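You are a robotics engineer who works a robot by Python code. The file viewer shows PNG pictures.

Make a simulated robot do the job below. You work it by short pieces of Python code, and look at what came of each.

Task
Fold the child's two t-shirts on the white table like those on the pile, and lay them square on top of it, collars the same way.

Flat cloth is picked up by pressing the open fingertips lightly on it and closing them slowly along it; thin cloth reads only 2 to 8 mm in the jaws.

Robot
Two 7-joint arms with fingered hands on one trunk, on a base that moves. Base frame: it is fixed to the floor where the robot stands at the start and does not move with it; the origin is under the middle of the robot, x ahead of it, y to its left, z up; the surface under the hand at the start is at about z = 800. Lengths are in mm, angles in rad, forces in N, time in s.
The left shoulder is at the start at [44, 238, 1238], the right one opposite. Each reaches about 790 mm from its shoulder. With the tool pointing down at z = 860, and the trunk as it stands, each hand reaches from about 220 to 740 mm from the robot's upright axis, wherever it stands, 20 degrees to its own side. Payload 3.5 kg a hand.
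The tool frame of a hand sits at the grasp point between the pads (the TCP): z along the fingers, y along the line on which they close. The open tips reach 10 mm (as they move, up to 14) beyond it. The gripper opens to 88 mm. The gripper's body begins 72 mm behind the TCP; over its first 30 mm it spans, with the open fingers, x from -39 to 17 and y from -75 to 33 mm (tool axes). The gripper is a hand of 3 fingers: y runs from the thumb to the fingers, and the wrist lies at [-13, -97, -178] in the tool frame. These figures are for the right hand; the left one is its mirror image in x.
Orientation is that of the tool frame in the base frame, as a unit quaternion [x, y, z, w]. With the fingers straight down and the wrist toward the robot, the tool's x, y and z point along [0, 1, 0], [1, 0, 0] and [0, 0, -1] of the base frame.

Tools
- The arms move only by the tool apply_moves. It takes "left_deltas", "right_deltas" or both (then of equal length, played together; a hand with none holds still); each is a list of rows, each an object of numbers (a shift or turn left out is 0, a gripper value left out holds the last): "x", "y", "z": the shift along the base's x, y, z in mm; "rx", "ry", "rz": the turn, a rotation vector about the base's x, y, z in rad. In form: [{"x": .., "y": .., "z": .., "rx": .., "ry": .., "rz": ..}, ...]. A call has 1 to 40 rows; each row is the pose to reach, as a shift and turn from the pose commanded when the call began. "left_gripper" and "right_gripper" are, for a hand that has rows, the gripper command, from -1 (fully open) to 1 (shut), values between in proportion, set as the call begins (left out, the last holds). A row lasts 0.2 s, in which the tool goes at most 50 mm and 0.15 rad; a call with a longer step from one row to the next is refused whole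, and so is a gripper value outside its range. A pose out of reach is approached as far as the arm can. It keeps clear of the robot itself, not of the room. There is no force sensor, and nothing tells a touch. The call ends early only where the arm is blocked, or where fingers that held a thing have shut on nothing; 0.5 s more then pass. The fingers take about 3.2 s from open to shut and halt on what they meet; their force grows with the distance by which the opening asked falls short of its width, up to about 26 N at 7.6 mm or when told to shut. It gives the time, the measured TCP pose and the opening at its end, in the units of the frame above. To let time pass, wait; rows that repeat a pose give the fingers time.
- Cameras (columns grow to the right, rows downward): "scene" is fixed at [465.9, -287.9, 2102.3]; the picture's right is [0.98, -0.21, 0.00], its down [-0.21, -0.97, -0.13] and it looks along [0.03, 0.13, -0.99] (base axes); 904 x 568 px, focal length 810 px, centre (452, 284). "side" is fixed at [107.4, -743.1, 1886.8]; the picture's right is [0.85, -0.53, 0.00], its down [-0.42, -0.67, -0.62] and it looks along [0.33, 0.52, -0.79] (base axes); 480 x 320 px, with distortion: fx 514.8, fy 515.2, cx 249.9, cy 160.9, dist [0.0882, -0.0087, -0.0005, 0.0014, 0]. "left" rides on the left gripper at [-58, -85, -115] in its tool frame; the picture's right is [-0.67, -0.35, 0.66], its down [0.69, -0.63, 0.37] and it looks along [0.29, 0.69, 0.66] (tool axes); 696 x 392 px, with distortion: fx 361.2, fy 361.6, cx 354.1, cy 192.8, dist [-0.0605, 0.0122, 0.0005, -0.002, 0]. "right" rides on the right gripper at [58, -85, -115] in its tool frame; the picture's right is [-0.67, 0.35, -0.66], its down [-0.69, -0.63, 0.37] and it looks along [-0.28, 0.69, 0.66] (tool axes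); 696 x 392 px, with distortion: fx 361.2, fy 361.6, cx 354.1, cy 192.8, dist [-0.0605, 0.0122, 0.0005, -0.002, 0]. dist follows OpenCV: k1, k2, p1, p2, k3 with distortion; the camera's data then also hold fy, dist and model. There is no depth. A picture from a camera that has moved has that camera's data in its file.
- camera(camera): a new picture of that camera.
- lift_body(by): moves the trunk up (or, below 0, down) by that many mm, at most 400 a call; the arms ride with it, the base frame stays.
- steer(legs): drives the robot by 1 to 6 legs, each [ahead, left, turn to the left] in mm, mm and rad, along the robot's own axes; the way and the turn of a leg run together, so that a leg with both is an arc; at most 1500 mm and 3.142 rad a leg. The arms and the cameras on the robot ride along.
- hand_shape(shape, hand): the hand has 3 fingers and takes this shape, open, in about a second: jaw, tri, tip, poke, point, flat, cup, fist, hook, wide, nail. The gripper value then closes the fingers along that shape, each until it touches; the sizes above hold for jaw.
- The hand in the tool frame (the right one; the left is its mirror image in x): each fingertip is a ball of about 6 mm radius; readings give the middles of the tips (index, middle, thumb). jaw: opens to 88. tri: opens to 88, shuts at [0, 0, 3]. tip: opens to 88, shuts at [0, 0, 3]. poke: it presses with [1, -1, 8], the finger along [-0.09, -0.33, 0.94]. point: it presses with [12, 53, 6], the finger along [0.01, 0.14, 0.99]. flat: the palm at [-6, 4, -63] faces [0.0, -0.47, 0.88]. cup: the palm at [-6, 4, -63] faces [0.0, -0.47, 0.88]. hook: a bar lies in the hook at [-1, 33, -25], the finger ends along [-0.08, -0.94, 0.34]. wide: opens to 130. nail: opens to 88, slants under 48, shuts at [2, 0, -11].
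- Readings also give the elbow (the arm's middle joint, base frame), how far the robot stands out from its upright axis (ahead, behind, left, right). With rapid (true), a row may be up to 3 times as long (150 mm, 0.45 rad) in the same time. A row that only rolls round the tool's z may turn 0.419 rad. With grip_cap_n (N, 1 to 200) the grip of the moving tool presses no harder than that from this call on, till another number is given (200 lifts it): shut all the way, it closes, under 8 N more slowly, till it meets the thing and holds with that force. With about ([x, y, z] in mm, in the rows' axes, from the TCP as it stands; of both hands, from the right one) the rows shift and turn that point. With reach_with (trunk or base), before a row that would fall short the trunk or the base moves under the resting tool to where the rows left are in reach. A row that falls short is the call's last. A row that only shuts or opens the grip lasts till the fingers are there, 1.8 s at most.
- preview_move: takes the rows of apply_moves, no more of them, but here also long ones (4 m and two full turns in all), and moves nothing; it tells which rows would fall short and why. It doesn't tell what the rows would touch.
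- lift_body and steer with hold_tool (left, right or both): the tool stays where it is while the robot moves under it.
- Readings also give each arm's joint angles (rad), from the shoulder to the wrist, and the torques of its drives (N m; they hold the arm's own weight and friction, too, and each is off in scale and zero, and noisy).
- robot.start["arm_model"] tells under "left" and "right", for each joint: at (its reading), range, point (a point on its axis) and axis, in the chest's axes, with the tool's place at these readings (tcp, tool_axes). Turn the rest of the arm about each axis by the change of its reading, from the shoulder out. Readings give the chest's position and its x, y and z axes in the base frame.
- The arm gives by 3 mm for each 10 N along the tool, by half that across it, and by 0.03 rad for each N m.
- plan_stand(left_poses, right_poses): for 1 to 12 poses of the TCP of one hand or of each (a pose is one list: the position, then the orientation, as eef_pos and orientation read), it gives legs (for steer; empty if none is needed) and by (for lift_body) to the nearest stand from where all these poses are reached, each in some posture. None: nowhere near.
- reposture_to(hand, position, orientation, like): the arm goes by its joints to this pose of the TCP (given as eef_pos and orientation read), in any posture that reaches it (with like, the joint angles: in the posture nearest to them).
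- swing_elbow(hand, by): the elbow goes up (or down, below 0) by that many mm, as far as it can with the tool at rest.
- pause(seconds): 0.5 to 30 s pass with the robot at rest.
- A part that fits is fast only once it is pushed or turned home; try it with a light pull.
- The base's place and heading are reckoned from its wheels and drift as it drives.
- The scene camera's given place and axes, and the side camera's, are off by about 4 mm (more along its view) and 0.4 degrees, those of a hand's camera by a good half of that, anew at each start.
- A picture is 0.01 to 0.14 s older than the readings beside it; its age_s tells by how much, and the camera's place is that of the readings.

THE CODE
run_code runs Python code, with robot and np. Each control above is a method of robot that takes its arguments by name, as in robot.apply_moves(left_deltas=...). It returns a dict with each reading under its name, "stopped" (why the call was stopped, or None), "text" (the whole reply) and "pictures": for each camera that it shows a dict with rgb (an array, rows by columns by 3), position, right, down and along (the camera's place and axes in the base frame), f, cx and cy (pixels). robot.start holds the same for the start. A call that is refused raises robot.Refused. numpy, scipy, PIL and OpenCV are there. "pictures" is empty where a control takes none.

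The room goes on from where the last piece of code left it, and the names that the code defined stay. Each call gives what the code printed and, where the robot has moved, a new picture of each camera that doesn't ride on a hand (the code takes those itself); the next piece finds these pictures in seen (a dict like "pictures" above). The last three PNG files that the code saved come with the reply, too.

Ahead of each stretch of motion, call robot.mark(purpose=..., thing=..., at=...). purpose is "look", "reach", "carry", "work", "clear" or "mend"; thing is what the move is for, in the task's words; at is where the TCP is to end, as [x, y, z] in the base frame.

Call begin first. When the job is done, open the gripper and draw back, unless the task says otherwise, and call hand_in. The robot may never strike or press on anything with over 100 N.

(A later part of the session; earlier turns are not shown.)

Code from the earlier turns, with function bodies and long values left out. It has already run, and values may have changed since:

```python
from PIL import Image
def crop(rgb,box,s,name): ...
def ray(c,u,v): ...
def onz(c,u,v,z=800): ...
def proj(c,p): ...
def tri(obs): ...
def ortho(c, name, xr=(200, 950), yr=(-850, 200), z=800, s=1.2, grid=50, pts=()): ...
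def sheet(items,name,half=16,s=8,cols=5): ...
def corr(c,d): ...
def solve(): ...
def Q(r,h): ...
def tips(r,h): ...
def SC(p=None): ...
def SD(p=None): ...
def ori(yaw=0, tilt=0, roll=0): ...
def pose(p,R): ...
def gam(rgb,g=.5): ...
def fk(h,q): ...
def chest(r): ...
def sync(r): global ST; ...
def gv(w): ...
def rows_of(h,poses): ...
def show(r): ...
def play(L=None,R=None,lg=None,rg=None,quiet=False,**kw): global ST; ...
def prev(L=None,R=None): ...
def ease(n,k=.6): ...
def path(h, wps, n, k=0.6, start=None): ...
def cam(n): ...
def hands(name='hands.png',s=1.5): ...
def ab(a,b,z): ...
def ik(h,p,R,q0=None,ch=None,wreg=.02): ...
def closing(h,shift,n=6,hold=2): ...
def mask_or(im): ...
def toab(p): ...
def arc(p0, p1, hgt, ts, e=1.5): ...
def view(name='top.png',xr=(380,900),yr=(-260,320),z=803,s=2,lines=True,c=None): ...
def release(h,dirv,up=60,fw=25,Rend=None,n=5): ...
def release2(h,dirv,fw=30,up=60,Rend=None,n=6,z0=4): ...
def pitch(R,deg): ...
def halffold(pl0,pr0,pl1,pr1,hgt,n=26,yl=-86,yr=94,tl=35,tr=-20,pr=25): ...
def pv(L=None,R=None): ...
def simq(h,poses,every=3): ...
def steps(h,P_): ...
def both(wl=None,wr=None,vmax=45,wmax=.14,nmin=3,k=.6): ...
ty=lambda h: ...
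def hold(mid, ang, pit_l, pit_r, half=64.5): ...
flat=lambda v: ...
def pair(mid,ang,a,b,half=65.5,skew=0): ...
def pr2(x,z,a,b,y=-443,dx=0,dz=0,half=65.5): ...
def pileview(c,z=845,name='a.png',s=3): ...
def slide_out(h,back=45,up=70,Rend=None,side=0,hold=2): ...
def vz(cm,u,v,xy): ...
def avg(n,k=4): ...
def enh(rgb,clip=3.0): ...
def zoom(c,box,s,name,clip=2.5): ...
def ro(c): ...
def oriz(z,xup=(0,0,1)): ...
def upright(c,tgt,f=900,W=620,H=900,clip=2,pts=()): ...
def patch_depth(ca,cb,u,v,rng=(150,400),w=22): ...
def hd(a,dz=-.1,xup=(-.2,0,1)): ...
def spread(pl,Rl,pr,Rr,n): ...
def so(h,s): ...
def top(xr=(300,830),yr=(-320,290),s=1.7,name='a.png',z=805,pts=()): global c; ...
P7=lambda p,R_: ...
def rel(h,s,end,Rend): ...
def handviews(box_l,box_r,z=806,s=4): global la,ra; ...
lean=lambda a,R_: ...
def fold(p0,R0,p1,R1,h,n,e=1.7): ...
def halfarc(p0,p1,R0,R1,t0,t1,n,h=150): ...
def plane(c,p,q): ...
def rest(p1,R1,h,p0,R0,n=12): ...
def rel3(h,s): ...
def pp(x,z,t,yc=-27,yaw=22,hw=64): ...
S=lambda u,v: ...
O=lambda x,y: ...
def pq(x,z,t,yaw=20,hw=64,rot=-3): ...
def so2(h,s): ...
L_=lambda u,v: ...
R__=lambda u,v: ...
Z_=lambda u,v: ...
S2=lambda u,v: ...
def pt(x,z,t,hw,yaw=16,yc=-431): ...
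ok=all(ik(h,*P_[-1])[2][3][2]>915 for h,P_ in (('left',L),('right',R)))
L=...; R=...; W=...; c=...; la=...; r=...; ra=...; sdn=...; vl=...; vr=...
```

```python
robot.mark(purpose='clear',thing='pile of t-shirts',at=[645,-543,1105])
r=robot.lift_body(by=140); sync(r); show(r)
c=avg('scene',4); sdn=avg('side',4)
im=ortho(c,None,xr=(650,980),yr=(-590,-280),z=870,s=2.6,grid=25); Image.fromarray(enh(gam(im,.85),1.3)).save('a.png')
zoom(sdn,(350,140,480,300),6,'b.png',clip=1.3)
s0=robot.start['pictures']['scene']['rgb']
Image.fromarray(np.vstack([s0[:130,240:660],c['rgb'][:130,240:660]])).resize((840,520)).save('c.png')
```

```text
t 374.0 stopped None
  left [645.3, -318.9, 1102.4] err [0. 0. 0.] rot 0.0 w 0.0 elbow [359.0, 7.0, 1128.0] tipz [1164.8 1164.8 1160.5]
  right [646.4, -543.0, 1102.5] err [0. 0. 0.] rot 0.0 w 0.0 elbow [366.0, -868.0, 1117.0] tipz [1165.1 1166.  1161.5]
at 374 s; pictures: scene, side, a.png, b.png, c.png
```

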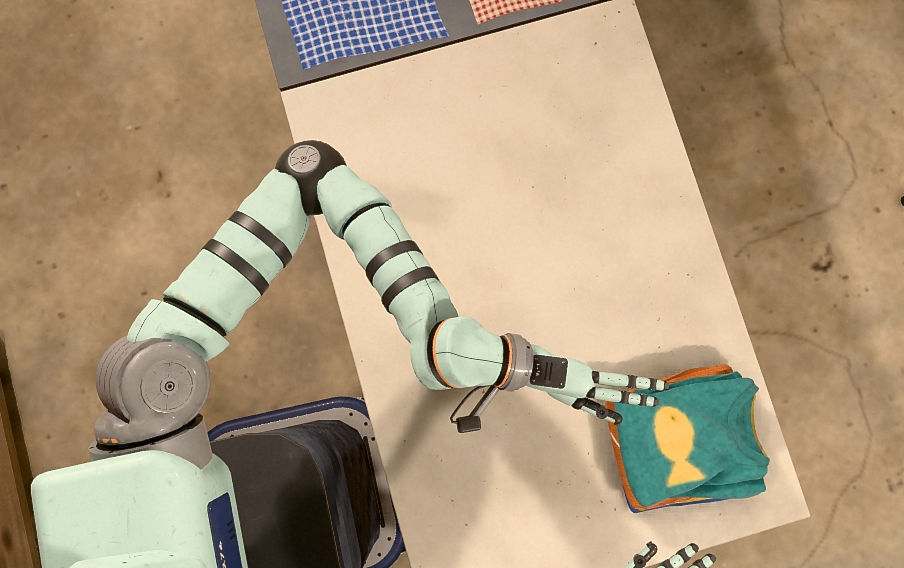

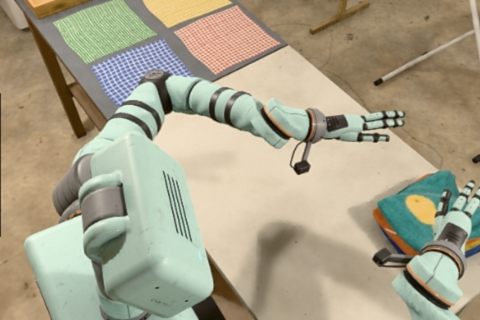

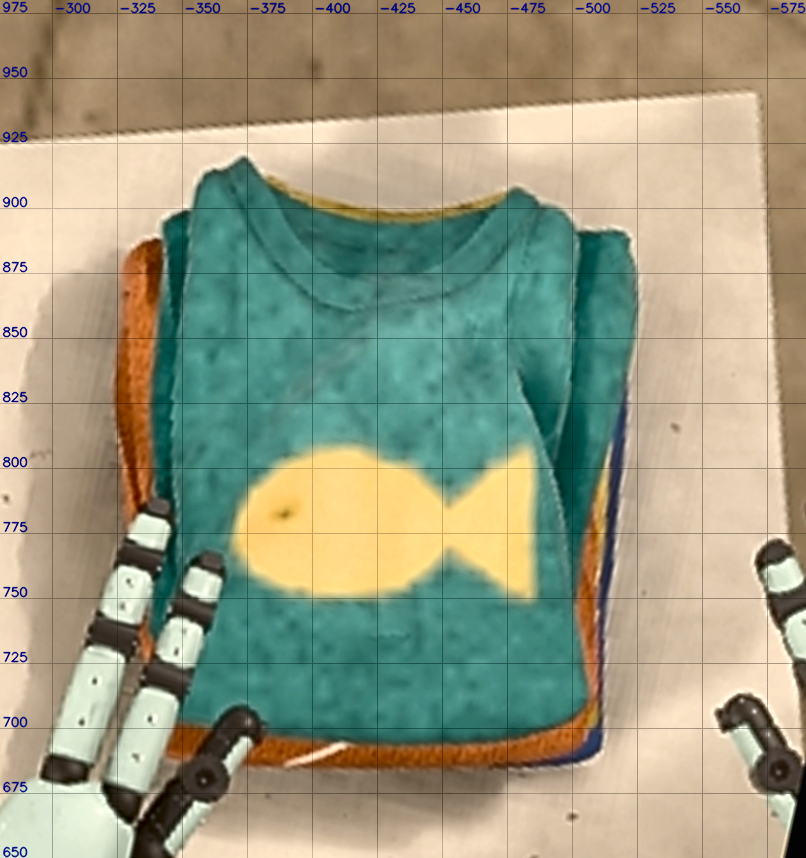

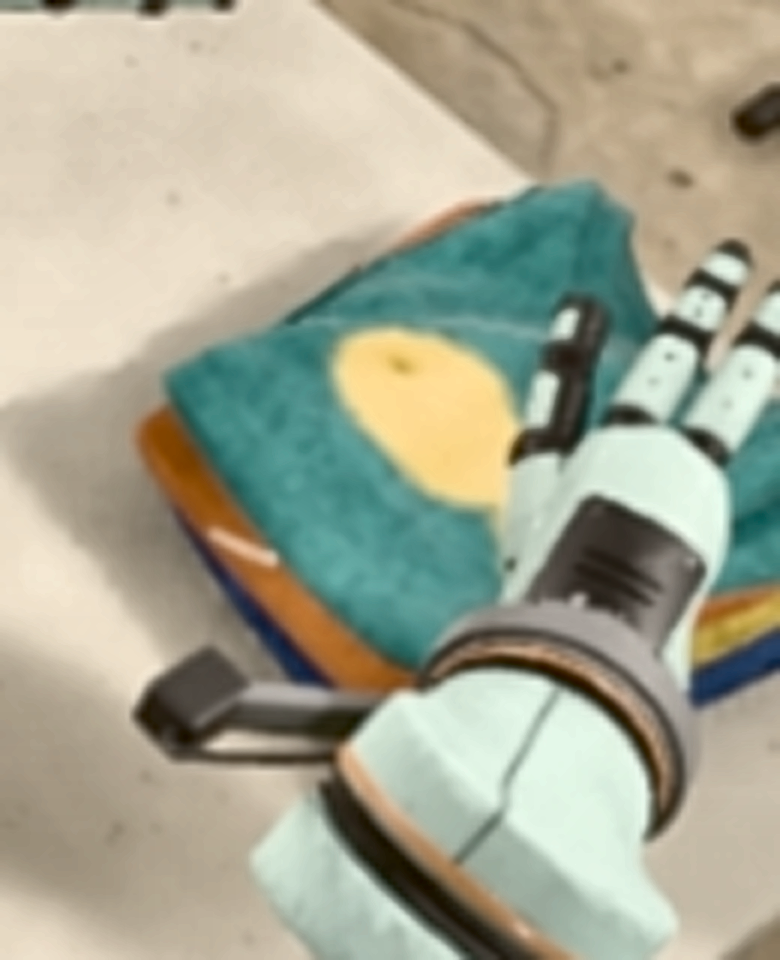

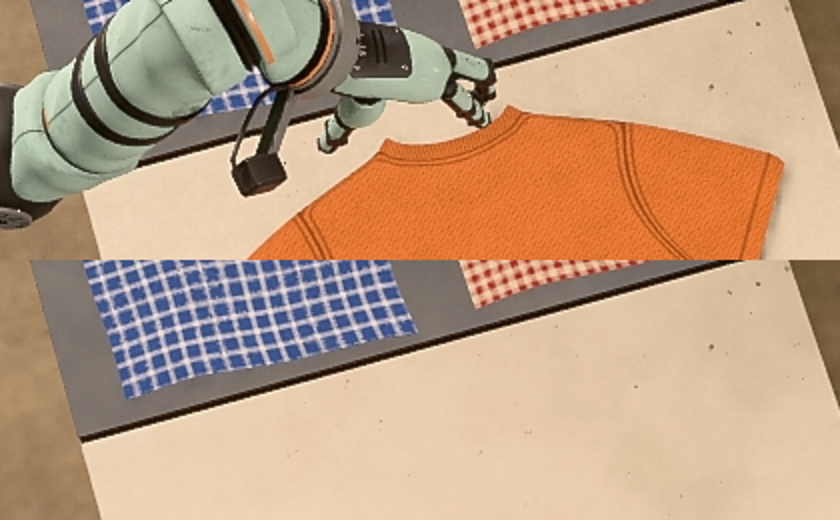

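Request:
hand_in()

```text
Handed in.
```

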